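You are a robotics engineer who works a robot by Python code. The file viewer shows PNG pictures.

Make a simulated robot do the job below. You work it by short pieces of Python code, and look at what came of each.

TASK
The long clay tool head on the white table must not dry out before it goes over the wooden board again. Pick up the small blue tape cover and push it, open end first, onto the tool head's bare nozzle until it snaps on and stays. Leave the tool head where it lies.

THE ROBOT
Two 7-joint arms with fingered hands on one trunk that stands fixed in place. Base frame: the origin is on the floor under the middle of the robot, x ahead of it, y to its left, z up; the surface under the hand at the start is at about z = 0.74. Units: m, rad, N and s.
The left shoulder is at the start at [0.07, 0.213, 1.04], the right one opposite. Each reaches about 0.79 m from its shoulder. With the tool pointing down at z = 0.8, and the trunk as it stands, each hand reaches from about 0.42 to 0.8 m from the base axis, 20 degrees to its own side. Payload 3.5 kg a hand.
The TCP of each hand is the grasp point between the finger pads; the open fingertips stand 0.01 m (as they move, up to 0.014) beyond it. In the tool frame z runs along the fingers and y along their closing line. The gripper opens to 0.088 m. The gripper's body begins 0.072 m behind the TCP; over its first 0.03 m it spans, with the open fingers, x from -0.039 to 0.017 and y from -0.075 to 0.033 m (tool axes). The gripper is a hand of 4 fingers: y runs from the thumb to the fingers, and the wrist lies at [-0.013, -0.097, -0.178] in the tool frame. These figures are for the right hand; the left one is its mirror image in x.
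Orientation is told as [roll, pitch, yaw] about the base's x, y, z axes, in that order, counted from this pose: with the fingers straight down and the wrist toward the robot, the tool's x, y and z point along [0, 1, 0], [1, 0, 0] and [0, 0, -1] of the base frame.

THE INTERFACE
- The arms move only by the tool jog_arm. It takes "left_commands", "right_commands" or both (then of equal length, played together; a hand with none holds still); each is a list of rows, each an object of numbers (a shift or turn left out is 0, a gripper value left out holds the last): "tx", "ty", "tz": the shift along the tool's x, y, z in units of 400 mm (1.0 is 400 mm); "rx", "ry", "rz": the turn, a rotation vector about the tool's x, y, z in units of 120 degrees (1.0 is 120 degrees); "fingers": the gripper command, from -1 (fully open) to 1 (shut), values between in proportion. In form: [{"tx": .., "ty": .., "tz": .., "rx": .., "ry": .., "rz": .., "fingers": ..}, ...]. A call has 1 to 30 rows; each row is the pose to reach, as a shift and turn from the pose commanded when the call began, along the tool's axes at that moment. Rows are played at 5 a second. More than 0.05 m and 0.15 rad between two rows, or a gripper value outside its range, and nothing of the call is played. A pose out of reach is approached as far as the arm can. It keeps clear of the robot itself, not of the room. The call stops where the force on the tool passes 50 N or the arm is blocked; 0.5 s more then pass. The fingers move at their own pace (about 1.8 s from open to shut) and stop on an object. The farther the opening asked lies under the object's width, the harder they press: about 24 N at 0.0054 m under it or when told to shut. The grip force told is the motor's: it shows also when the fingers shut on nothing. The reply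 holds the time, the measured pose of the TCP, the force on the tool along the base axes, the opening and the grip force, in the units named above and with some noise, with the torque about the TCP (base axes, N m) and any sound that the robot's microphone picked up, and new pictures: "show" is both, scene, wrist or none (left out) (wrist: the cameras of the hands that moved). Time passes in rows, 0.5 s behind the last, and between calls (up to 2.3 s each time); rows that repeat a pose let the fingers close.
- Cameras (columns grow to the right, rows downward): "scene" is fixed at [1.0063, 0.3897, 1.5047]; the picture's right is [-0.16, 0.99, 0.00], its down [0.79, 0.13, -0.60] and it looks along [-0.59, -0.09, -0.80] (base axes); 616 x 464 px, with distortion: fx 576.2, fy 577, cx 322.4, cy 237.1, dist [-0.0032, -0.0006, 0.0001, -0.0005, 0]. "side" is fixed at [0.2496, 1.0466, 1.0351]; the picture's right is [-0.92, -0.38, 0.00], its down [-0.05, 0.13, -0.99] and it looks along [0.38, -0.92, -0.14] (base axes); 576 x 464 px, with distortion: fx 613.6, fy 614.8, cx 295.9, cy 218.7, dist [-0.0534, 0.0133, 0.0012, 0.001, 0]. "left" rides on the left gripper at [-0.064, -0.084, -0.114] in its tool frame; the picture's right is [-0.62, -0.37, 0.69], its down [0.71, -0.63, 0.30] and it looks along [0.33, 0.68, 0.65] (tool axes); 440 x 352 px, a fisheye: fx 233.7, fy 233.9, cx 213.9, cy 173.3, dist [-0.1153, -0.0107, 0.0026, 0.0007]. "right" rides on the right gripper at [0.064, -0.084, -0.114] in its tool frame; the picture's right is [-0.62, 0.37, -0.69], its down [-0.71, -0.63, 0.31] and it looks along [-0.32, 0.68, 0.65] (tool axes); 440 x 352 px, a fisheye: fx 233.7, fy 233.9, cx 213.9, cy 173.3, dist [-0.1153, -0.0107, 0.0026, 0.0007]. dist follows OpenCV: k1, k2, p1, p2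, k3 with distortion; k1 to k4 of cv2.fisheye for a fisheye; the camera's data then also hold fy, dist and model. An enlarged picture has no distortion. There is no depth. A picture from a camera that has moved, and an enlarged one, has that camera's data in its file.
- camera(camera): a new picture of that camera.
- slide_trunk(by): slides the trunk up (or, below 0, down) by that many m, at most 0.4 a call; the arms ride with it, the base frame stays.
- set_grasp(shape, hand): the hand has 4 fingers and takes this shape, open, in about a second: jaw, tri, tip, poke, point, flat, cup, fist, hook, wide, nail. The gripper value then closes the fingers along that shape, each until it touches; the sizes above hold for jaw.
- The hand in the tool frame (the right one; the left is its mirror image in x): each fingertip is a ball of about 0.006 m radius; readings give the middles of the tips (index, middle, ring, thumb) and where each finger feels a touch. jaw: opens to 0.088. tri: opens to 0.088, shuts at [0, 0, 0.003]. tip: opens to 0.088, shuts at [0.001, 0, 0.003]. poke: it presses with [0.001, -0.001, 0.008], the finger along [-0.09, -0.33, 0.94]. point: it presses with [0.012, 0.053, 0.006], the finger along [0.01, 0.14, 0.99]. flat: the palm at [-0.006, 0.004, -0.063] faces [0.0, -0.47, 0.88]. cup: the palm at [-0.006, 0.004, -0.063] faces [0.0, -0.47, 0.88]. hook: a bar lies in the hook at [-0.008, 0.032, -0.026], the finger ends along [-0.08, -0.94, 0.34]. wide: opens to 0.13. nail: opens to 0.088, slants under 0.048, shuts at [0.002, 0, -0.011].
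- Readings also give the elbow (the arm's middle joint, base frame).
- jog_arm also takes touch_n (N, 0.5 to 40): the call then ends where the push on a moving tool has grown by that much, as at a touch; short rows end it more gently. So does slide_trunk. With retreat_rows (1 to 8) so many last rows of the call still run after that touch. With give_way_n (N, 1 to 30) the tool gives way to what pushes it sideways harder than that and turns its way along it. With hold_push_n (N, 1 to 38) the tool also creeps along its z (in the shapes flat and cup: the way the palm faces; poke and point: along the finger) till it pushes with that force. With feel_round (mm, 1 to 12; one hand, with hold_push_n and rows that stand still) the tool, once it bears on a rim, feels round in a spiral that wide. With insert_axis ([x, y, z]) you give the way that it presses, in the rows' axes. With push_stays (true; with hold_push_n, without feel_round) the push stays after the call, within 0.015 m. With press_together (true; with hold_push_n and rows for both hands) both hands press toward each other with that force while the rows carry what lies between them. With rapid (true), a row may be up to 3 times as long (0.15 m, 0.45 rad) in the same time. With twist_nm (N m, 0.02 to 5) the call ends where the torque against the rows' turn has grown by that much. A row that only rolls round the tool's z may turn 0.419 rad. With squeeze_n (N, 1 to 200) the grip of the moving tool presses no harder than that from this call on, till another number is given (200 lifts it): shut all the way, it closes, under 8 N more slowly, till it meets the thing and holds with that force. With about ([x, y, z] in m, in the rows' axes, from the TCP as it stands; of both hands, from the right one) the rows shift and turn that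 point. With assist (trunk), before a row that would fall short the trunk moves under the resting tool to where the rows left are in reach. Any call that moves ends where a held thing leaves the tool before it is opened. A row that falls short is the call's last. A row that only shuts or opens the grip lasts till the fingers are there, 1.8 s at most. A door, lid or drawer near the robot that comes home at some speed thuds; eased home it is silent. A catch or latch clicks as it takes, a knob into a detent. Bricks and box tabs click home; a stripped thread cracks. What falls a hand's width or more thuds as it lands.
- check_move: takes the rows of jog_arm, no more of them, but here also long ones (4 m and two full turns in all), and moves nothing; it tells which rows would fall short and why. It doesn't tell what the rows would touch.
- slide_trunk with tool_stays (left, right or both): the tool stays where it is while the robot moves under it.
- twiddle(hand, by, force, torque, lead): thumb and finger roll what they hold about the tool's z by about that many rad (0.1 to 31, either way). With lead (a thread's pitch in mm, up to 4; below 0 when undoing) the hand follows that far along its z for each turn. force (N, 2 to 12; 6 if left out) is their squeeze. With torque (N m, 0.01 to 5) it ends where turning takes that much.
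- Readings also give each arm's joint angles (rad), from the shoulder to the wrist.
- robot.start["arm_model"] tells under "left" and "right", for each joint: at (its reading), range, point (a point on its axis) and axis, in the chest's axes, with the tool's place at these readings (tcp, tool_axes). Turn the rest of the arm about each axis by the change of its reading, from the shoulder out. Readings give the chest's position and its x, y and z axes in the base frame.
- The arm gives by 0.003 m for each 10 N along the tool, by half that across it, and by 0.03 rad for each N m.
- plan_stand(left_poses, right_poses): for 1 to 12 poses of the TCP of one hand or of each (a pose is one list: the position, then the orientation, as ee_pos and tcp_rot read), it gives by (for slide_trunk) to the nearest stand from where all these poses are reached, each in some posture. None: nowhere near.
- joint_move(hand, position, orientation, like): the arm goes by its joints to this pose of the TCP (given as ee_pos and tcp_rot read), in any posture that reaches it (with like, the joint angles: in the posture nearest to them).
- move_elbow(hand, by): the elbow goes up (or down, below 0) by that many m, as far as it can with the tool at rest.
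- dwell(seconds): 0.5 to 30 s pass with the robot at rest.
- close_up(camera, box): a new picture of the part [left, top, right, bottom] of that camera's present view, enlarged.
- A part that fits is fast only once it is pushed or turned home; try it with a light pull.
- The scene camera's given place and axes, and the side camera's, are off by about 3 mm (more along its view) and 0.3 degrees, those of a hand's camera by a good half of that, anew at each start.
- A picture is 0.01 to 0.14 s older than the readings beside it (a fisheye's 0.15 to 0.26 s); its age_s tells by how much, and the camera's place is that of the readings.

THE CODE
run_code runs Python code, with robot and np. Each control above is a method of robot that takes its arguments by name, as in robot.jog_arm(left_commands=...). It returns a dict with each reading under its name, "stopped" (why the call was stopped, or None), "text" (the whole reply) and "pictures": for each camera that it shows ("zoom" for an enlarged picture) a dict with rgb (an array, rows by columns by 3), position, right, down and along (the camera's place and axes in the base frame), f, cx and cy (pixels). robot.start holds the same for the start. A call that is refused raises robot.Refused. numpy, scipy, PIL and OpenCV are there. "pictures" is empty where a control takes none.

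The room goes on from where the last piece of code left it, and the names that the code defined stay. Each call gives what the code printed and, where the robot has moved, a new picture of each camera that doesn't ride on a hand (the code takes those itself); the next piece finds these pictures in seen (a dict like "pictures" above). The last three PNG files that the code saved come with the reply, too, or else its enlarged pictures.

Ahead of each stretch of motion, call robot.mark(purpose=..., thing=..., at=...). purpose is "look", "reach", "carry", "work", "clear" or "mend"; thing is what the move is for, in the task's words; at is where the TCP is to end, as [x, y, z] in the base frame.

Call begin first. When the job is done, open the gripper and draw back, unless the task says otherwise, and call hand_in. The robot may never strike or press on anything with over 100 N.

Request:
begin()

```text
The code runs in /workdir/runs/start0.
clock: 0.0
left_ee_pos: [0.3262, 0.4511, 0.9945]
left_tcp_rot: [-0.003, 0.001, 0.0]
left_force: [-0.5, 0.0, 0.3]
left_wrist_torque: [0.01, -0.01, 0.02]
left_opening: 0.0876
left_grip_force: 0.1
left_shape: jaw
left_fingertips: [[-0.0051, 0.0489, 0.0023], [0.0089, 0.051, 0.0027], [0.0224, 0.05, 0.0002], [-0.0003, -0.05, 0.0007]]
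left_joint angles: [2.944, 0.047, -1.295, 2.152, -0.904, -0.442, -0.675]
left_elbow: [0.1356, 0.2543, 1.3277]
right_ee_pos: [0.5527, 0.0886, 1.0017]
right_tcp_rot: [-0.001, 0.0, -0.001]
right_force: [0.3, -0.7, 0.2]
right_wrist_torque: [-0.04, 0.02, -0.01]
right_opening: 0.0879
right_grip_force: 0.0
right_shape: jaw
right_fingertips: [[0.005, 0.0489, 0.0024], [-0.0093, 0.0499, 0.0035], [-0.0232, 0.0508, 0.0001], [-0.0001, -0.0498, 0.0001]]
right_joint angles: [2.34, -0.26, 1.11, 1.091, 1.178, -0.328, -0.183]
right_elbow: [0.2769, -0.1098, 1.2252]
trunk travel left (down, up): [-0.603, 0.237]
chest position: [0.0029, 0.0021, 1.0398]
chest axes: [[1.0, 0.0, -0.0024], [0.0, 1.0, -0.0017], [0.0024, 0.0017, 1.0]]
at 0 s; pictures: scene, side
```

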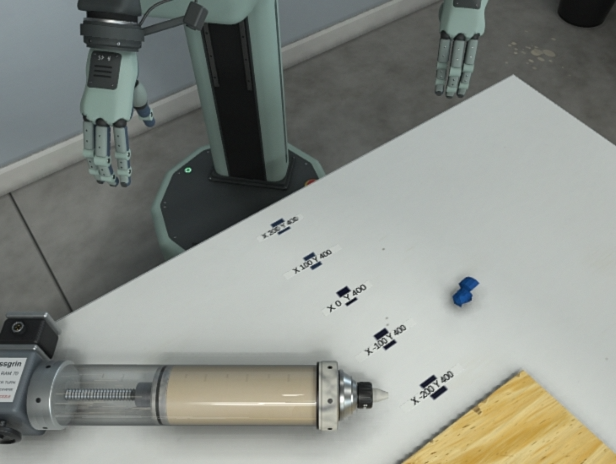

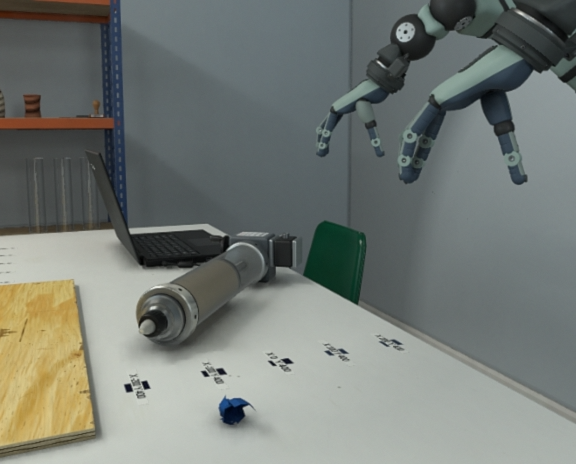

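```python
from PIL import Image
print(robot.start.keys())
print(robot.start['arm_model'])
for k,v in robot.start['pictures'].items(): print(k,{a:b for a,b in v.items() if a!='rgb'})
Z={}
Z['sc_cap']=robot.close_up(camera='scene',box=[425,260,505,320])['pictures']['zoom']
Z['sd_cap']=robot.close_up(camera='side',box=[195,380,275,440])['pictures']['zoom']
Z['sc_noz']=robot.close_up(camera='scene',box=[310,355,410,435])['pictures']['zoom']
Z['sd_noz']=robot.close_up(camera='side',box=[115,275,215,355])['pictures']['zoom']
for k,v in Z.items():
    print(k,v['rgb'].shape,{a:b for a,b in v.items() if a!='rgb'})
    Image.fromarray(v['rgb']).save(k+'.png')
```

```text
dict_keys(['stopped', 'text', 'clock', 'left_ee_pos', 'left_tcp_rot', 'left_force', 'left_wrist_torque', 'left_opening', 'left_grip_force', 'left_shape', 'left_fingertips', 'left_joint angles', 'left_elbow', 'right_ee_pos', 'right_tcp_rot', 'right_force', 'right_wrist_torque', 'right_opening', 'right_grip_force', 'right_shape', 'right_fingertips', 'right_joint angles', 'right_elbow', 'trunk travel left (down, up)', 'chest position', 'chest axes', 'pictures', 'arm_model'])
{'left': {'at': [2.94489, 0.0466, -1.29538, 2.15182, -0.9046, -0.44139, -0.67562], 'range': [[-1.15192, 2.96706], [-0.40143, 2.56563], [-2.56563, 2.56563], [0.03491, 2.51327], [-1.46608, 1.46608], [-2.00713, 2.00713], [-3.00197, 3.00197]], 'point': [[0.0675, 0.1436, 0.0006], [0.0675, 0.2111, 0.0007], [0.0845, 0.2151, 0.0875], [0.1318, 0.2522, 0.2872], [0.1649, 0.4411, 0.1726], [0.2237, 0.4605, 0.1351], [0.257, 0.4606, 0.0913]], 'axis': [[0.0, -1.0, -0.0017], [-0.9812, -0.0003, 0.193], [-0.1928, -0.0449, -0.9802], [-0.9467, 0.2714, 0.1738], [0.3029, 0.5653, 0.7673], [0.4985, -0.7802, 0.378], [-0.605, -0.0009, 0.7962]], 'slides': [False, False, False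, False, False, False, False], 'tcp': [0.3213, 0.4481, -0.0423], 'tool_axes': [[-0.0007, 1.0, 0.0006], [1.0, 0.0007, 0.004], [0.004, 0.0006, -1.0]]}, 'right': {'at': [2.34031, -0.25918, 1.10968, 1.09031, 1.17792, -0.3276, -0.18291], 'range': [[-1.15192, 2.96706], [-0.40143, 2.56563], [-2.56563, 2.56563], [0.03491, 2.51327], [-1.46608, 1.46608], [-2.00713, 2.00713], [-3.00197, 3.00197]], 'point': [[0.0675, -0.1472, 0.0001], [0.0675, -0.2147, 0.0], [0.1288, -0.1921, 0.0597], [0.2761, -0.1143, 0.1852], [0.3915, 0.0771, 0.1842], [0.4511, 0.0729, 0.1435], [0.4844, 0.073, 0.0997]], 'axis': [[0.0, -1.0, -0.0017], [0.6975, 0.0012, -0.7166], [0.6926, 0.2552, 0.6746], [-0.7064, 0.4291, 0.5629], [-0.5468, 0.1742, -0.8189], [-0.1448, -0.9831, -0.1124], [0.6048, 0.0019, -0.7964]], 'slides': [False, False, False, False, False, False, False], 'tcp': [0.5487, 0.086, -0.0339], 'tool_axes': [[0.0, 1.0, 0.0024], [1.0, 0.0, 0.0038], [0.0038, 0.0024, -1.0]]}}
scene {'position': array([1.0063, 0.3897, 1.5047]), 'right': array([-0.1573,  0.9875,  0.    ]), 'down': array([ 0.7936,  0.1264, -0.5952]), 'along': array([-0.5878, -0.0936, -0.8036]), 'f': 576.2, 'cx': 322.4, 'cy': 237.1, 'fy': 577.0, 'dist': array([-0.0032, -0.0006,  0.0001, -0.0005,  0.    ]), 'model': 'radial', 'age_s': 0.072}
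right {'position': array([0.4714, 0.1545, 1.1162]), 'right': array([ 0.371 , -0.6198,  0.6916]), 'down': array([-0.6299, -0.7151, -0.3029]), 'along': array([ 0.6823, -0.3232, -0.6557]), 'f': 233.7, 'cx': 213.9, 'cy': 173.3, 'fy': 233.9, 'dist': array([-0.1153, -0.0107,  0.0026,  0.0007]), 'model': 'fisheye', 'age_s': 0.232}
left {'position': array([0.2435, 0.388 , 1.109 ]), 'right': array([-0.3703, -0.6216, -0.6904]), 'down': array([-0.6307,  0.7139, -0.3044]), 'along': array([ 0.682 ,  0.3227, -0.6563]), 'f': 233.7, 'cx': 213.9, 'cy': 173.3, 'fy': 233.9, 'dist': array([-0.1153, -0.0107,  0.0026,  0.0007]), 'model': 'fisheye', 'age_s': 0.241}
side {'position': array([0.2496, 1.0466, 1.0351]), 'right': array([-0.9248, -0.3806,  0.    ]), 'down': array([-0.0527,  0.128 , -0.9904]), 'along': array([ 0.3769, -0.9159, -0.1384]), 'f': 613.6, 'cx': 295.9, 'cy': 218.7, 'fy': 614.8, 'dist': array([-0.0534,  0.0133,  0.0012,  0.001 ,  0.    ]), 'model': 'radial', 'age_s': 0.092}
sc_cap (462, 616, 3) {'position': array([1.0063, 0.3897, 1.5047]), 'right': array([-0.1573,  0.9875,  0.    ]), 'down': array([ 0.7936,  0.1264, -0.5952]), 'along': array([-0.5878, -0.0936, -0.8036]), 'f': 4430.1, 'cx': -789.4, 'cy': -175.4, 'age_s': 0.072}
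sd_cap (461, 576, 3) {'position': array([0.2496, 1.0466, 1.0351]), 'right': array([-0.9248, -0.3806,  0.    ]), 'down': array([-0.0527,  0.128 , -0.9904]), 'along': array([ 0.3769, -0.9159, -0.1384]), 'f': 4379.4, 'cx': 726.0, 'cy': -1139.4, 'age_s': 0.092}
sc_noz (462, 616, 3) {'position': array([1.0063, 0.3897, 1.5047]), 'right': array([-0.1573,  0.9875,  0.    ]), 'down': array([ 0.7936,  0.1264, -0.5952]), 'along': array([-0.5878, -0.0936, -0.8036]), 'f': 3329.5, 'cx': 90.3, 'cy': -680.7, 'age_s': 0.072}
sd_noz (461, 576, 3) {'position': array([0.2496, 1.0466, 1.0351]), 'right': array([-0.9248, -0.3806,  0.    ]), 'down': array([-0.0527,  0.128 , -0.9904]), 'along': array([ 0.3769, -0.9159, -0.1384]), 'f': 3492.1, 'cx': 1037.2, 'cy': -319.3, 'age_s': 0.092}
at 0 s; pictures: sd_cap.png, sc_noz.png, sd_noz.png
```

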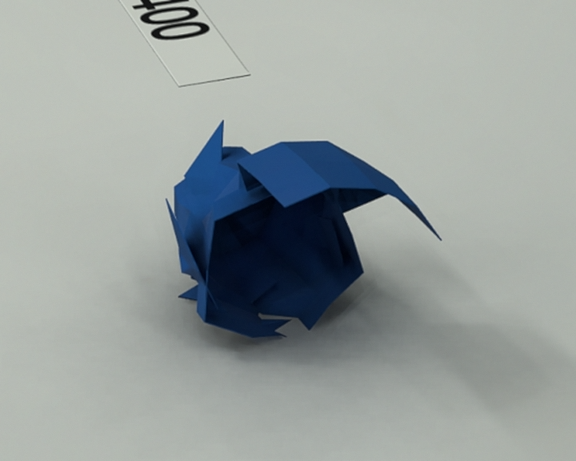

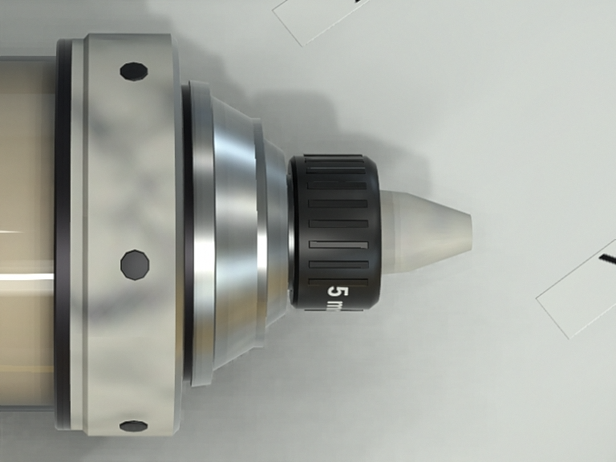

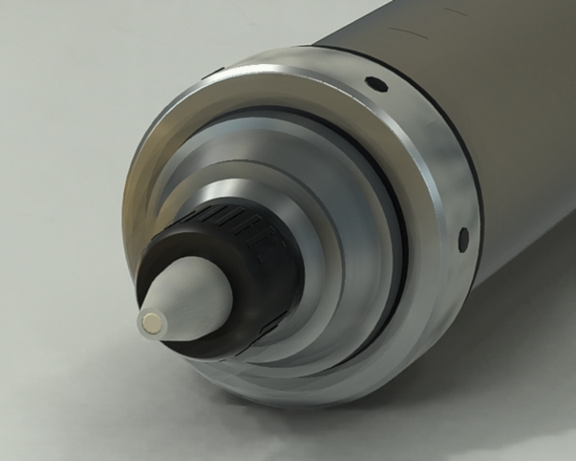

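View /workdir/runs/start0/sc_cap.png

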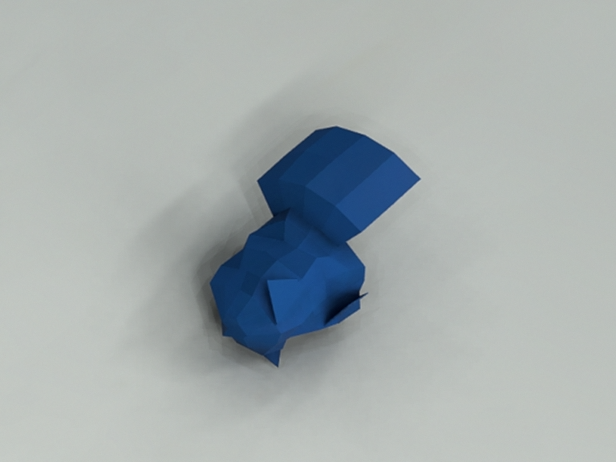

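```python
import cv2
def ray(c,u,v):
    if c.get('model')=='fisheye':
        K=np.array([[c['f'],0,c['cx']],[0,c['fy'],c['cy']],[0,0,1]])
        p=cv2.fisheye.undistortPoints(np.array([[[u,v]]],float),K,np.array(c['dist'],float))[0,0]
    elif c.get('model')=='radial':
        K=np.array([[c['f'],0,c['cx']],[0,c['fy'],c['cy']],[0,0,1]])
        p=cv2.undistortPoints(np.array([[[u,v]]],float),K,np.array(c['dist'],float))[0,0]
    else:
        p=[(u-c['cx'])/c['f'],(v-c['cy'])/c.get('fy',c['f'])]
    d=c['right']*p[0]+c['down']*p[1]+c['along']
    return np.array(c['position']),d/np.linalg.norm(d)
def proj(c,P):
    P=np.atleast_2d(P)-c['position']
    X=np.stack([P@c['right'],P@c['down'],P@c['along']],1)
    if c.get('model')=='fisheye':
        K=np.array([[c['f'],0,c['cx']],[0,c['fy'],c['cy']],[0,0,1]])
        return cv2.fisheye.projectPoints(X[None],np.zeros(3),np.zeros(3),K,np.array(c['dist'],float))[0][0]
    if c.get('model')=='radial':
        K=np.array([[c['f'],0,c['cx']],[0,c['fy'],c['cy']],[0,0,1]])
        return cv2.projectPoints(X,np.zeros(3),np.zeros(3),K,np.array(c['dist'],float))[0][:,0]
    return np.stack([X[:,0]/X[:,2]*c['f']+c['cx'],X[:,1]/X[:,2]*c['f']+c['cy']],1)
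def tri(*obs):
    A=np.zeros((3,3));b=np.zeros(3);R=[]
    for c,u,v in obs:
        o,d=ray(c,u,v);M=np.eye(3)-np.outer(d,d);A+=M;b+=M@o;R.append((o,M))
    P=np.linalg.solve(A,b)
    return P,[round(float(np.linalg.norm(M@(P-o)))*1000,2) for o,M in R]
def onz(c,u,v,z):
    o,d=ray(c,u,v);return o+d*(z-o[2])/d[2]
np.set_printoptions(precision=4,suppress=True)
print('tip',tri((Z['sc_noz'],472,233),(Z['sd_noz'],152,323)))
print('flap corner1',tri((Z['sc_cap'],420,179),(Z['sd_cap'],285,207)))
print('flap corner?',tri((Z['sc_cap'],258,180),(Z['sd_cap'],441,240)))
print('flap corner?',tri((Z['sc_cap'],335,126),(Z['sd_cap'],441,240)))
print('spike',tri((Z['sc_cap'],267,280),(Z['sd_cap'],223,121)))
print('spike2',tri((Z['sc_cap'],368,293),(Z['sd_cap'],166,198)))
print('spike3',tri((Z['sc_cap'],278,366),(Z['sd_cap'],178,297)))
print('label corner',tri((Z['sc_noz'],536,298),(Z['sd_cap'],180,86)))
Z['sc_cap2']=robot.close_up(camera='scene',box=[440,270,490,312])['pictures']['zoom']
Z['sd_cap2']=robot.close_up(camera='side',box=[210,390,262,430])['pictures']['zoom']
Z['sc_tool']=robot.close_up(camera='scene',box=[0,250,420,464])['pictures']['zoom']
for k in ['sc_cap2','sd_cap2']:
    im=(255*(Z[k]['rgb']/255.)**0.55).astype(np.uint8)
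    Image.fromarray(im).resize((im.shape[1]*2,im.shape[0]*2),Image.LANCZOS).save(k+'.png')
Image.fromarray(Z['sc_tool']['rgb']).save('sc_tool.png')
```

```text
tip (array([0.7172, 0.4295, 0.7861]), [0.89, 0.89])
flap corner1 (array([0.5185, 0.5498, 0.7726]), [0.07, 0.07])
flap corner? (array([0.511 , 0.5209, 0.7558]), [1.55, 1.55])
flap corner? (array([0.5027, 0.5349, 0.7641]), [0.22, 0.22])
spike (array([0.5437, 0.5215, 0.7689]), [0.03, 0.03])
spike2 (array([0.5419, 0.5412, 0.7661]), [0.07, 0.07])
spike3 (array([0.5477, 0.5283, 0.7446]), [0.03, 0.03])
label corner (array([0.6568, 0.4262, 0.7004]), [46.49, 46.49])
at 0 s; pictures: sc_cap2.png, sd_cap2.png, sc_tool.png
```

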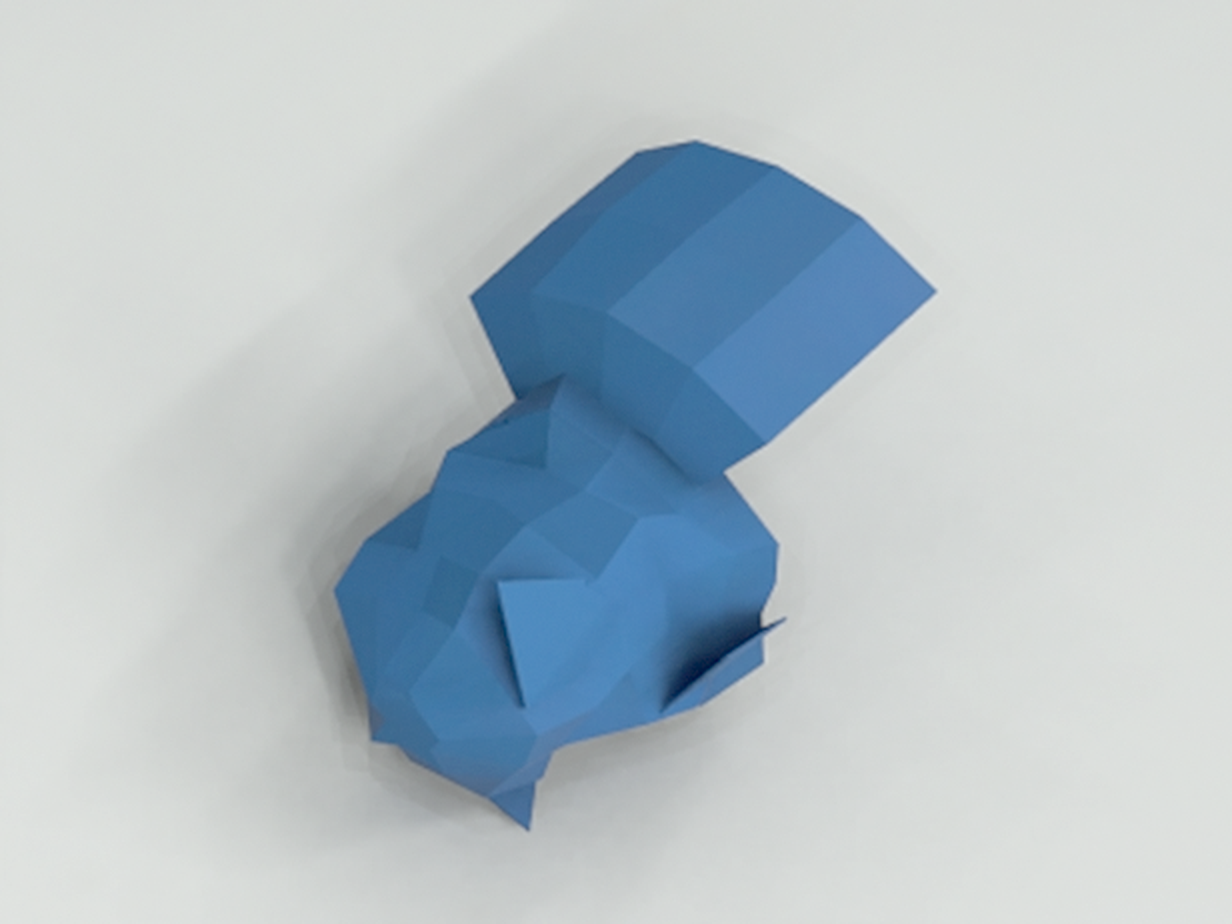

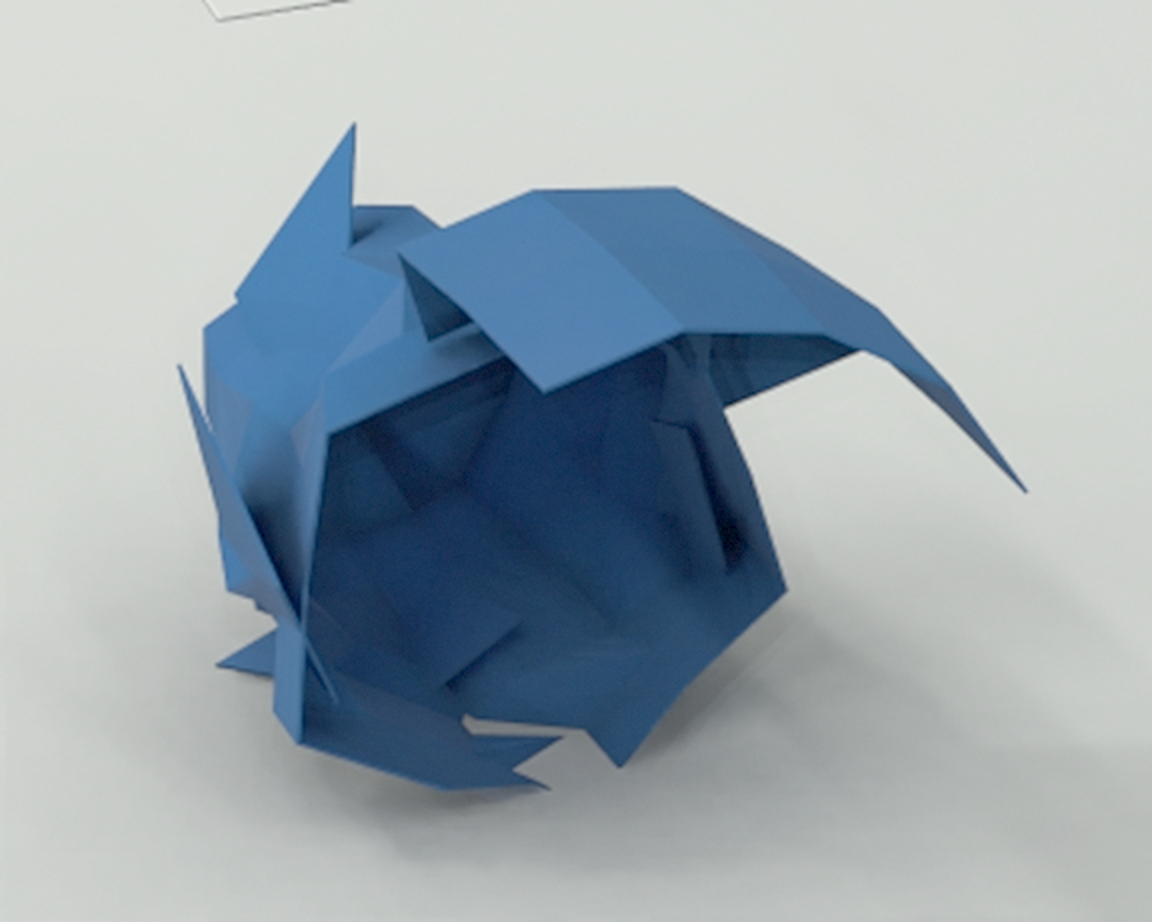

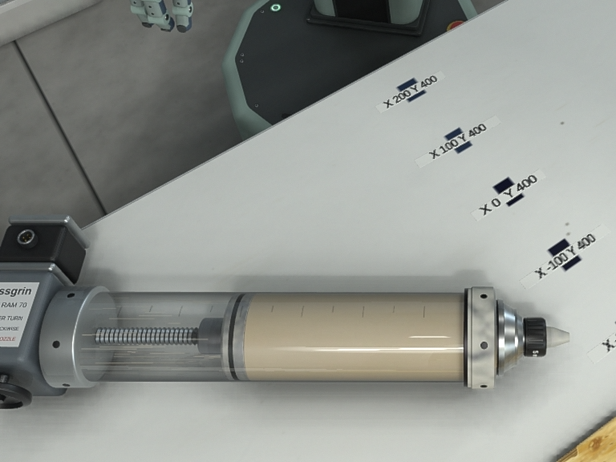

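```python
def T(a,b): return tri((Z['sc_cap2'],a[0]/2-.25,a[1]/2-.25),(Z['sd_cap2'],b[0]/2-.25,b[1]/2-.25))
pts={'A0':((936,291),(545,392)),'A1':((861,217),(683,332)),'A2':((778,167),(826,335)),'A3':((695,141),(950,388)),'A4':((637,153),(1027,492)),
'B0':((766,442),(399,253)),'B1':((693,368),(535,190)),'B2':((608,311),(677,187)),'B3':((533,290),(790,250)),'B4':((471,297),(880,310)),
'spk':((499,582),(355,123)),'spk_b':((524,706),(236,296)),'spk2':((786,619),(180,365)),'spk3':((529,829),(217,665)),'rim1':((778,545),(329,435)),'rim0':((722,474),(430,340)),'rim2':((763,662),(301,742))}
P={}
for k,(a,b) in pts.items():
    P[k],e=T(a,b);print(k,P[k],e)
for i in range(5):
    d=P['A%d'%i]-P['B%d'%i];print(i,d/np.linalg.norm(d),np.linalg.norm(d))
Z['sd_tool']=robot.close_up(camera='side',box=[120,215,320,365])['pictures']['zoom']
Z['sc_noz2']=robot.close_up(camera='scene',box=[345,375,397,415])['pictures']['zoom']
Z['sd_noz2']=robot.close_up(camera='side',box=[130,302,180,344])['pictures']['zoom']
for k in ['sd_tool','sc_noz2','sd_noz2']:
    im=(255*(Z[k]['rgb']/255.)**0.8).astype(np.uint8)
    Image.fromarray(im).resize((im.shape[1]*2,im.shape[0]*2),Image.LANCZOS).save(k+'.png')
```

```text
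A0 [0.5185 0.5497 0.7726] [0.12, 0.12]
A1 [0.5143 0.5445 0.7739] [0.21, 0.21]
A2 [0.5099 0.5392 0.7723] [0.17, 0.17]
A3 [0.5061 0.5344 0.7684] [0.25, 0.25]
A4 [0.5038 0.5315 0.7627] [0.2, 0.2]
B0 [0.5319 0.5385 0.772 ] [0.09, 0.09]
B1 [0.5278 0.5333 0.7735] [0.06, 0.06]
B2 [0.5233 0.5279 0.7722] [0.13, 0.13]
B3 [0.5197 0.5236 0.768 ] [0.18, 0.18]
B4 [0.5175 0.5199 0.7637] [0.36, 0.36]
spk [0.5438 0.5214 0.7691] [0.04, 0.04]
spk_b [0.5484 0.5247 0.7612] [0.02, 0.02]
spk2 [0.5418 0.5411 0.766 ] [0.08, 0.08]
spk3 [0.5478 0.5282 0.7446] [0.04, 0.04]
rim1 [0.5345 0.5409 0.7638] [0.1, 0.1]
rim0 [0.5316 0.5365 0.767 ] [0.02, 0.02]
rim2 [0.5352 0.5428 0.7499] [0.11, 0.11]
0 [-0.7677  0.6398  0.0358] 0.017517541576901503
1 [-0.7706  0.6369  0.0244] 0.017528161381914487
2 [-0.7634  0.6459  0.0056] 0.01753113359403666
3 [-0.7833  0.6212  0.0238] 0.017326735032708228
4 [-0.7633  0.6436 -0.0556] 0.018002205239800572
at 0 s; pictures: sd_tool.png, sc_noz2.png, sd_noz2.png
```

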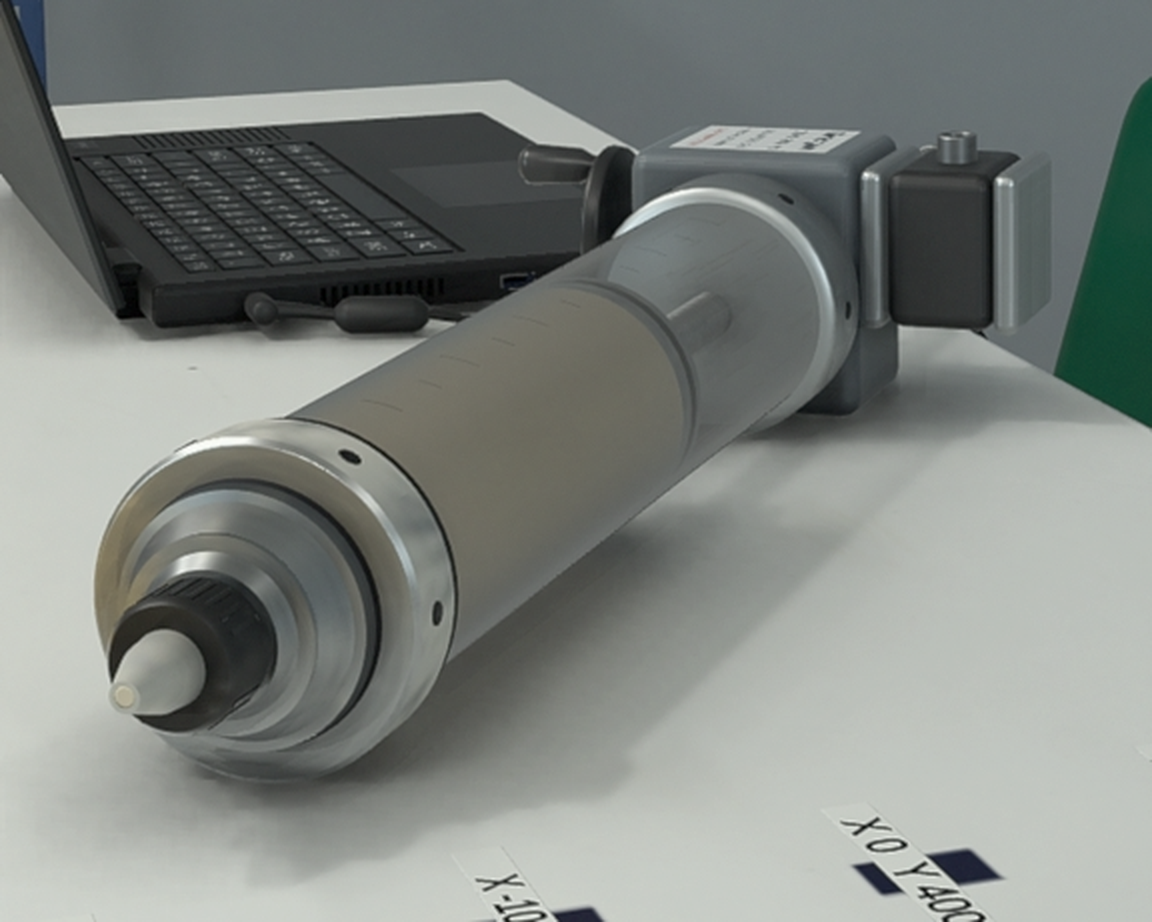

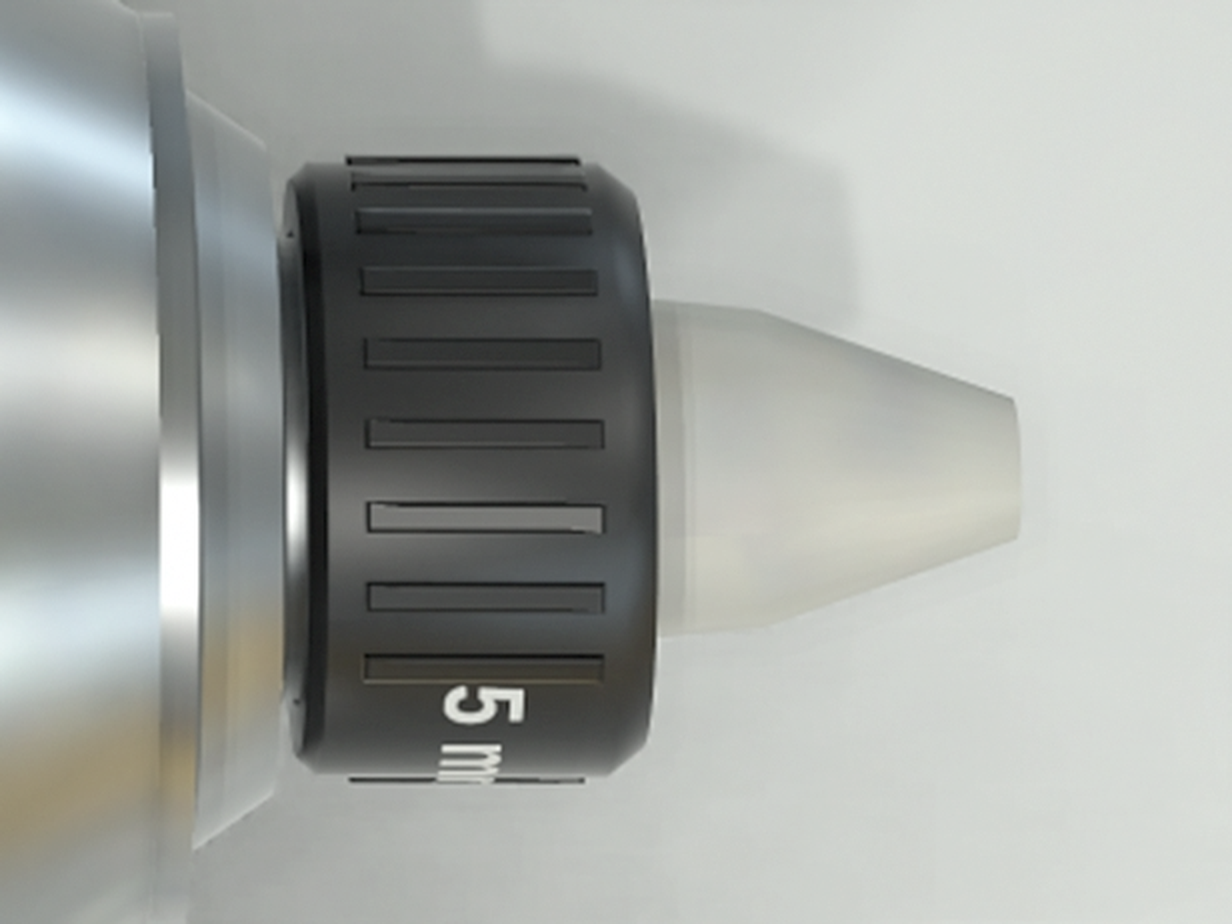

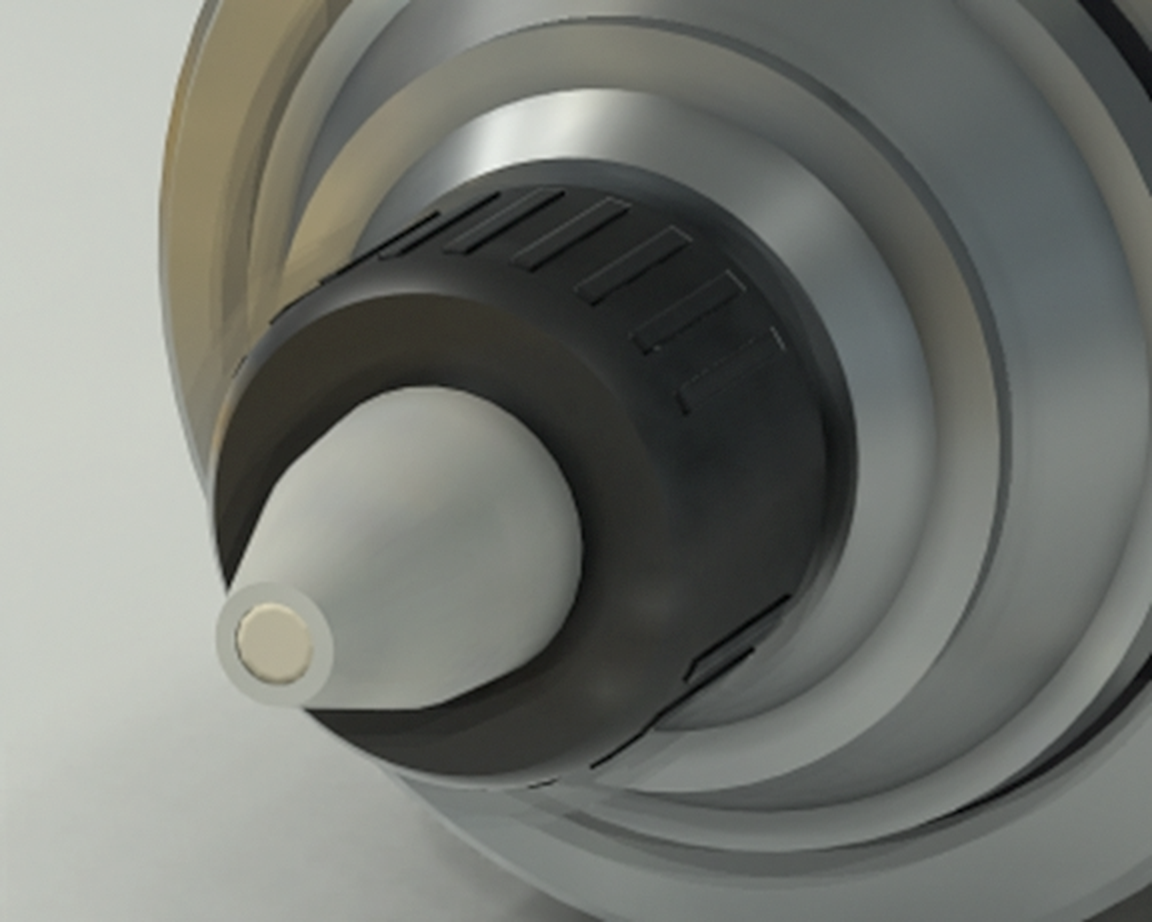

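```python
def n(v): v=np.array(v,float); return v/np.linalg.norm(v)
a=n([-0.768,0.640,0.022])
e1=n(np.cross([0,0,1],a)); e2=np.cross(a,e1)
O=P['B1']
for k in P: print(k,np.round(1000*np.array([(P[k]-O)@a,(P[k]-O)@e1,(P[k]-O)@e2]),1))
Q=np.array([[(P[k]-O)@e1,(P[k]-O)@e2] for k in P if k[0] in 'AB'])
sol=np.linalg.lstsq(np.c_[2*Q,np.ones(len(Q))],(Q**2).sum(1),rcond=None)[0]
print('circle',sol[:2],np.sqrt(sol[2]+sol[0]**2+sol[1]**2))
C0=O+e1*sol[0]+e2*sol[1];print(C0)
tip,e=tri((Z['sc_noz2'],1016/2,469/2),(Z['sd_noz2'],274/2,644/2));print(tip,e)
# axis planes from outlines
def plane(c,p,q):
    return n(np.cross(ray(c,*p)[1],ray(c,*q)[1]))
c=Z['sc_tool']
n1=plane(c,(110,292),(460,294));n2=plane(c,(110,380),(460,382))
print('scene outline dir',n(np.cross(n1,n2)))
ns=n(n1+n2)
c=Z['sd_tool']
m1=plane(c,(290/2,416/2),(612/2,238/2));m2=plane(c,(450/2,661/2),(790/2,398/2))
print('side outline dir',n(np.cross(m1,m2)))
nd=n(m1+m2)
ax=n(np.cross(ns,nd));print('axis',ax, (tip-Z['sc_tool']['position'])@ns,(tip-c['position'])@nd)
# table height from label corners
Z['sc_lab']=robot.close_up(camera='scene',box=[355,310,465,410])['pictures']['zoom']
Z['sd_lab']=robot.close_up(camera='side',box=[115,345,245,410])['pictures']['zoom']
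for k in ['sc_lab','sd_lab']:
    im=Z[k]['rgb']
    Image.fromarray(im).resize((im.shape[1]*2,im.shape[0]*2),Image.LANCZOS).save(k+'.png')
```

```text
A0 [17.6 -6.7 -1.3]
A1 [17.5  0.1  0. ]
A2 [17.4  6.9 -1.6]
A3 [17.2 13.  -5.5]
A4 [ 17.   16.7 -11.2]
B0 [ 0.1 -6.7 -1.5]
B1 [0. 0. 0.]
B2 [-0.1  7.  -1.3]
B3 [-0.1 12.6 -5.5]
B4 [-0.9 16.8 -9.8]
spk [-20.   -1.1  -4. ]
spk_b [-21.6  -6.6 -11.9]
spk2 [ -6.  -15.   -7.4]
spk3 [-19.3  -8.9 -28.5]
rim1 [ -0.5 -10.2  -9.7]
rim0 [-1.  -4.9 -6.5]
rim2 [ -0.2 -12.  -23.7]
circle [ 0.0001 -0.0184] 0.018356467104259453
[0.5274 0.5335 0.7551]
[0.7171 0.4294 0.786 ] [0.79, 0.79]
scene outline dir [ 0.1528 -0.9883  0.0034]
side outline dir [-0.1296  0.9914 -0.0183]
axis [-0.1524  0.9883 -0.0026] -0.0014637017304794586 -0.0007175242745469923
at 0 s; pictures: sc_lab.png, sd_lab.png
```

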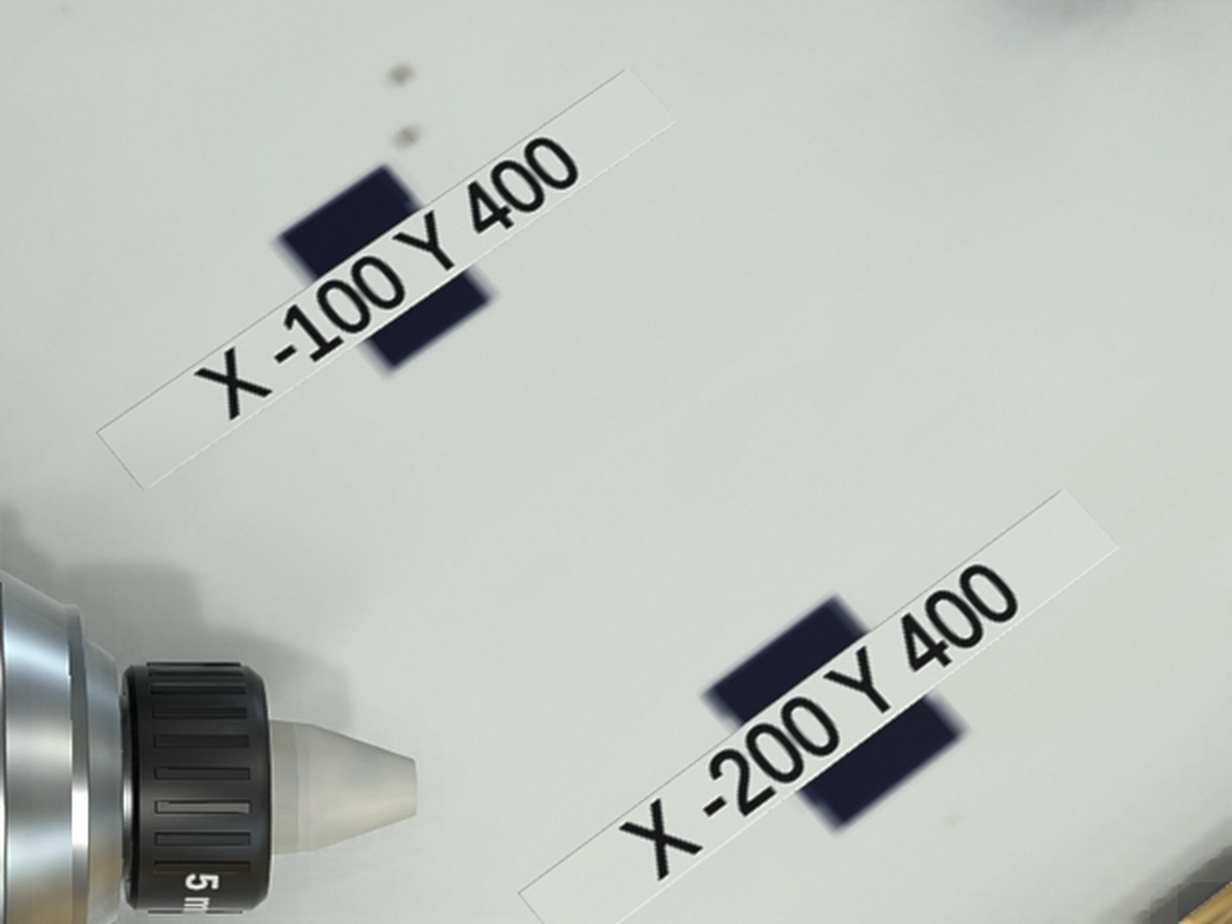

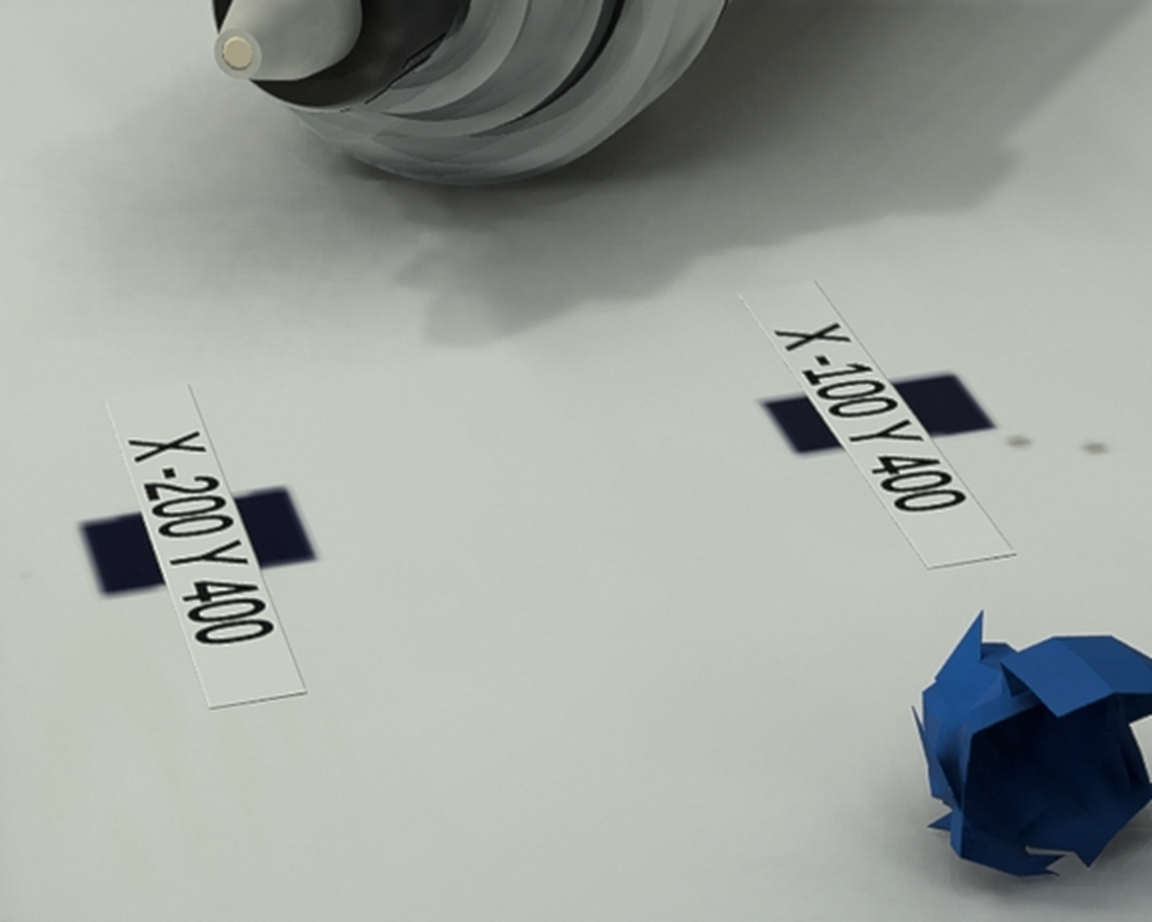

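```python
from scipy.spatial.transform import Rotation as Rot
from scipy.optimize import least_squares
def TL(a_,b_): return tri((Z['sc_lab'],a_[0]/2-.25,a_[1]/2-.25),(Z['sd_lab'],b_[0]/2-.25,b_[1]/2-.25))
for a_,b_ in [((625,69),(1016,554)),((675,123),(928,568)),((96,432),(816,281)),((1063,488),(306,692)),((1119,547),(209,708)),((518,892),(189,385)),((400,74),(1095,448))]:
    print(TL(a_,b_))
AM=robot.start['arm_model']['left']
at=np.array(AM['at']);rng=np.array(AM['range']);JP=np.array(AM['point']);JA=np.array(AM['axis']);JA/=np.linalg.norm(JA,axis=1)[:,None]
chest=np.array(robot.start['chest position']);CA=np.array(robot.start['chest axes']).T
R0=np.array([[0,1,0],[1,0,0],[0,0,-1]],float).T
def fk(q,dz=0,full=False):
    R=np.eye(3);t=np.zeros(3);pts=[]
    for i in range(7):
        pts.append(R@JP[i]+t)
        Ri=Rot.from_rotvec(JA[i]*(q[i]-at[i])).as_matrix()
        t=t+R@(JP[i]-Ri@JP[i]);R=R@Ri
    p=CA@(R@np.array(AM['tcp'])+t)+chest+[0,0,dz];M=CA@R@np.array(AM['tool_axes']).T
    if full: return p,M,np.array([CA@x+chest+[0,0,dz] for x in pts])
    return p,M
def rpy2R(r): return Rot.from_euler('xyz',r).as_matrix()@R0
def R2rpy(R): return Rot.from_matrix(R@R0.T).as_euler('xyz')
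print(fk(at))
def ik(p,R,q0,dz=0,w=0.002):
    def f(q):
        pp,M=fk(q,dz);return np.r_[(pp-p),0.2*Rot.from_matrix(M@R.T).as_rotvec(),w*(q-q0)]
    s=least_squares(f,np.clip(q0,rng[:,0]+.031,rng[:,1]-.031),bounds=(rng[:,0]+.03,rng[:,1]-.03))
    r=f(s.x);return s.x,np.linalg.norm(r[:3]),np.linalg.norm(r[3:6])/.2
def frame(m,p,phi):
    z=np.cos(phi)*p+np.sin(phi)*m;x=np.cos(phi)*m-np.sin(phi)*p
    return np.c_[x,np.cross(z,x),z]
ah=n([a[0],a[1],0]);dn=np.array([0,0,-1.])
mN=n([0.1524,-0.9883,0]);fN=n([0.9883,0.1524,0])
G=C0-0.013*ah
E=tip+mN*0.007
rs=np.random.RandomState(0)
for phi in [0,15]:
    q,ep,er=ik(G,frame(ah,dn,np.radians(phi)),at);print('pick',phi,q,round(ep,4),round(er,4))
    for psi in [55,65,75,85]:
        p=np.cos(np.radians(psi))*dn+np.sin(np.radians(psi))*fN
        R=frame(mN,p,np.radians(phi))
        W=E+R@np.array([0.013,-0.097,-0.178])
        print(' psi',psi,'wrist',W,'dist',np.linalg.norm(W-[0.07,0.213,1.04]).round(3),np.linalg.norm((W-[0.07,0.213,1.04])[:2]).round(3),robot.plan_stand(left_poses=[list(G)+list(R2rpy(frame(ah,dn,np.radians(phi)))),list(E)+list(R2rpy(R))])['text'])
```

```text
(array([0.5759, 0.4548, 0.7439]), [0.04, 0.04])
(array([0.5844, 0.4633, 0.744 ]), [0.05, 0.05])
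(array([0.6516, 0.3784, 0.7436]), [0.22, 0.22])
(array([0.6374, 0.5255, 0.744 ]), [0.52, 0.52])
(array([0.6457, 0.534 , 0.7441]), [0.64, 0.64])
(array([0.7134, 0.448 , 0.7435]), [0.68, 0.68])
(array([0.5828, 0.4192, 0.744 ]), [0.23, 0.23])
(array([0.3241, 0.4501, 0.996 ]), array([[-0.0007,  1.    ,  0.0016],
       [ 1.    ,  0.0007, -0.0011],
       [-0.0011,  0.0016, -1.    ]]))
pick 0 [ 2.0167  0.2226 -0.5986  1.4574 -0.1281 -0.0071  0.5821] 0.0 0.0002
 psi 55 wrist [0.631  0.3959 0.9675] dist 0.595 0.59 by: None
 psi 65 wrist [0.6012 0.3913 0.9491] dist 0.568 0.56 by: -0.1
 psi 75 wrist [0.575  0.3873 0.9257] dist 0.546 0.534 by: -0.1
 psi 85 wrist [0.5532 0.3839 0.8981] dist 0.532 0.513 by: -0.1
pick 15 [ 1.9008  0.0631 -0.6766  1.3596 -0.0394 -0.2091  0.6244] 0.0 0.0002
 psi 55 wrist [0.6261 0.4422 0.966 ] dist 0.606 0.602 by: None
 psi 65 wrist [0.5965 0.4377 0.948 ] dist 0.58 0.572 by: None
 psi 75 wrist [0.5705 0.4337 0.925 ] dist 0.559 0.547 by: -0.1
 psi 85 wrist [0.5488 0.4303 0.8979] dist 0.545 0.526 by: -0.1
at 0 s; pictures: scene, side
```

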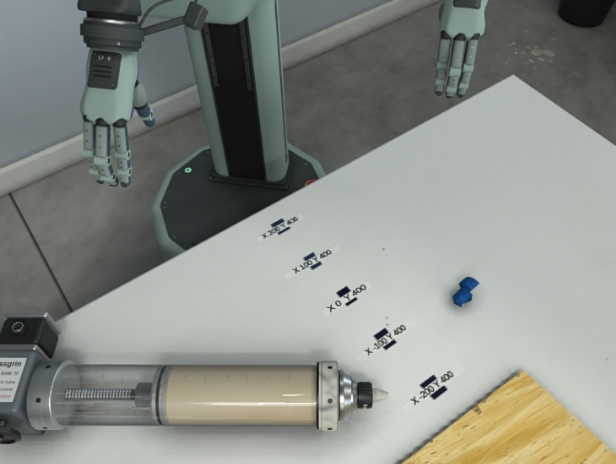

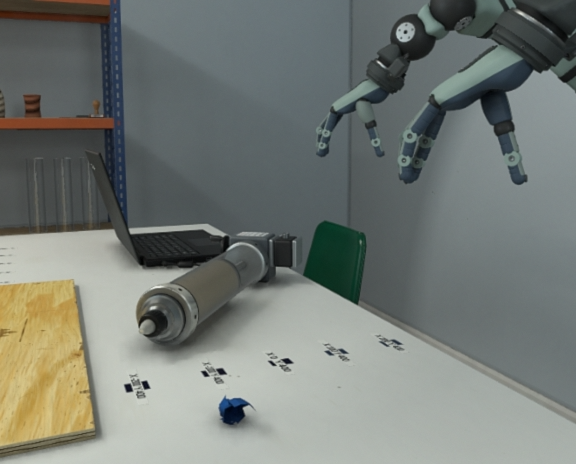

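```python
def place_R(psi,phi):
    p=np.cos(np.radians(psi))*dn+np.sin(np.radians(psi))*fN
    return frame(mN,p,np.radians(phi))
for dz in [0,-0.1]:
  for phi,psi in [(0,68),(0,75),(10,75)]:
    R=place_R(psi,phi);sols=[]
    for k in range(25):
        q0=rng[:,0]+rs.rand(7)*(rng[:,1]-rng[:,0])
        q,ep,er=ik(E,R,q0,dz,w=0.0002)
        if ep<0.001 and er<0.01: sols.append(q)
    print('dz',dz,'phi',phi,'psi',psi,len(sols))
    sols.sort(key=lambda q:q[2])
    for q in sols[::max(1,len(sols)//8)]: print('   ',q.round(2),fk(q,dz,True)[2][3].round(3))
```

```text
dz 0 phi 0 psi 68 25
    [ 1.18  0.08 -2.54  0.63 -0.78  1.04 -1.13] [0.35  0.252 0.951]
    [ 1.5   0.3  -1.47  0.06 -0.98  0.05 -1.8 ] [0.342 0.329 1.019]
    [ 1.61  0.15 -1.06  0.55 -0.87 -0.12 -2.3 ] [0.359 0.282 1.038]
    [ 1.8   0.25 -0.37  0.81 -0.38 -0.4  -2.97] [0.353 0.295 1.077]
    [ 1.83  0.39  0.11  0.85  0.09 -0.44  2.83] [0.342 0.323 1.083]
    [ 1.72  0.53  0.73  0.74  0.59 -0.33  2.27] [0.335 0.346 1.057]
    [ 1.61  0.55  1.12  0.61  0.81 -0.19  1.97] [0.335 0.346 1.037]
    [ 1.55  0.55  1.32  0.54  0.89 -0.1   1.82] [0.337 0.343 1.029]
    [1.45 0.52 1.82 0.38 0.99 0.18 1.45] [0.339 0.336 1.015]
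dz 0 phi 0 psi 75 18
    [ 1.02  0.02 -2.54  0.9  -0.59  1.08 -1.01] [0.334 0.236 0.906]
    [ 1.02  0.02 -2.54  0.9  -0.59  1.08 -1.01] [0.334 0.236 0.906]
    [ 1.02  0.02 -2.54  0.9  -0.59  1.08 -1.01] [0.334 0.236 0.906]
    [ 1.02  0.02 -2.54  0.9  -0.59  1.08 -1.01] [0.334 0.236 0.906]
    [ 1.67  0.04 -0.97  0.85 -0.72  0.05 -2.48] [0.364 0.25  1.052]
    [ 1.87  0.35 -0.06  0.98 -0.09 -0.21  2.97] [0.343 0.317 1.093]
    [1.47 0.72 1.5  0.82 0.78 0.13 1.8 ] [0.311 0.385 1.015]
    [1.39 0.72 1.72 0.8  0.83 0.23 1.67] [0.309 0.385 1.002]
    [1.28 0.7  2.03 0.77 0.88 0.38 1.49] [0.306 0.383 0.983]
dz 0 phi 10 psi 75 18
    [ 0.95  0.13 -2.54  0.92 -0.07  1.25 -0.66] [0.32  0.267 0.89 ]
    [ 0.95  0.13 -2.54  0.92 -0.07  1.25 -0.66] [0.32  0.267 0.89 ]
    [ 1.54  0.13 -1.29  0.63 -0.94  0.3  -2.33] [0.359 0.279 1.024]
    [ 1.82  0.39 -0.18  0.89 -0.38 -0.27  2.97] [0.34 0.33 1.08]
    [ 1.82  0.56  0.3   0.92  0.03 -0.32  2.52] [0.323 0.364 1.077]
    [ 1.78  0.63  0.53  0.91  0.21 -0.31  2.32] [0.317 0.376 1.067]
    [1.4  0.73 1.69 0.72 0.82 0.01 1.51] [0.306 0.389 1.004]
    [1.36 0.72 1.84 0.69 0.86 0.08 1.42] [0.306 0.387 0.997]
    [1.16 0.64 2.52 0.61 0.96 0.45 1.  ] [0.306 0.377 0.964]
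dz -0.1 phi 0 psi 68 19
    [ 1.71  0.33 -1.31  0.06 -1.15 -0.17 -1.91] [0.339 0.336 0.969]
    [ 1.81  0.15 -1.09  0.57 -1.02 -0.24 -2.29] [0.353 0.283 0.995]
    [ 2.02  0.23 -0.41  0.89 -0.41 -0.54 -2.97] [0.338 0.291 1.041]
    [ 2.02  0.23 -0.41  0.89 -0.41 -0.54 -2.97] [0.338 0.291 1.041]
    [ 2.02  0.23 -0.41  0.89 -0.41 -0.54 -2.97] [0.338 0.291 1.041]
    [ 2.07  0.33 -0.09  0.93 -0.04 -0.57  2.97] [0.329 0.31  1.048]
    [ 1.96  0.51  0.61  0.8   0.68 -0.46  2.31] [0.325 0.343 1.019]
    [ 1.8   0.53  1.14  0.57  1.02 -0.24  1.89] [0.334 0.34  0.989]
    [ 1.71  0.36  1.5   0.09  1.15 -0.1   1.48] [0.354 0.291 0.976]
    [1.5  0.52 2.53 0.37 1.14 0.78 1.11] [0.335 0.347 0.945]
dz -0.1 phi 0 psi 75 20
    [-1.12  2.53 -2.54  1.02  0.57 -0.24  2.37] [0.307 0.368 1.028]
    [-1.12  2.53 -2.54  1.02  0.57 -0.24  2.37] [0.307 0.368 1.028]
    [ 1.74 -0.02 -1.39  0.83 -1.03  0.17 -2.23] [0.363 0.235 0.983]
    [ 2.12  0.33 -0.12  1.08 -0.07 -0.35  2.97] [0.323 0.312 1.059]
    [ 2.11  0.47  0.2   1.07  0.24 -0.33  2.69] [0.314 0.341 1.051]
    [ 2.04  0.59  0.53  1.03  0.51 -0.27  2.42] [0.308 0.364 1.032]
    [ 1.98  0.63  0.72  1.    0.64 -0.21  2.29] [0.307 0.373 1.02 ]
    [1.72 0.72 1.41 0.86 0.97 0.07 1.87] [0.309 0.387 0.972]
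    [1.47 0.7  2.11 0.76 1.12 0.46 1.51] [0.313 0.384 0.93 ]
    [1.33 0.65 2.51 0.75 1.14 0.72 1.3 ] [0.315 0.378 0.904]
dz -0.1 phi 10 psi 75 9
    [ 2.1   0.53  0.15  1.03  0.04 -0.44  2.6 ] [0.307 0.358 1.044]
    [ 2.06  0.62  0.41  1.01  0.29 -0.42  2.37] [0.301 0.375 1.032]
    [ 2.    0.67  0.62  0.98  0.47 -0.38  2.21] [0.299 0.384 1.019]
    [ 1.89  0.73  0.96  0.91  0.7  -0.29  1.97] [0.299 0.392 0.998]
    [ 1.87  0.74  1.02  0.9   0.74 -0.27  1.93] [0.3   0.393 0.994]
    [ 1.85  0.74  1.07  0.88  0.77 -0.25  1.9 ] [0.3   0.394 0.991]
    [ 1.79  0.75  1.24  0.84  0.85 -0.19  1.79] [0.301 0.395 0.981]
    [1.38 0.66 2.5  0.61 1.17 0.53 1.11] [0.314 0.381 0.917]
    [1.38 0.66 2.51 0.61 1.17 0.55 1.1 ] [0.314 0.381 0.917]
at 0 s; pictures: none, as the robot has not moved
```

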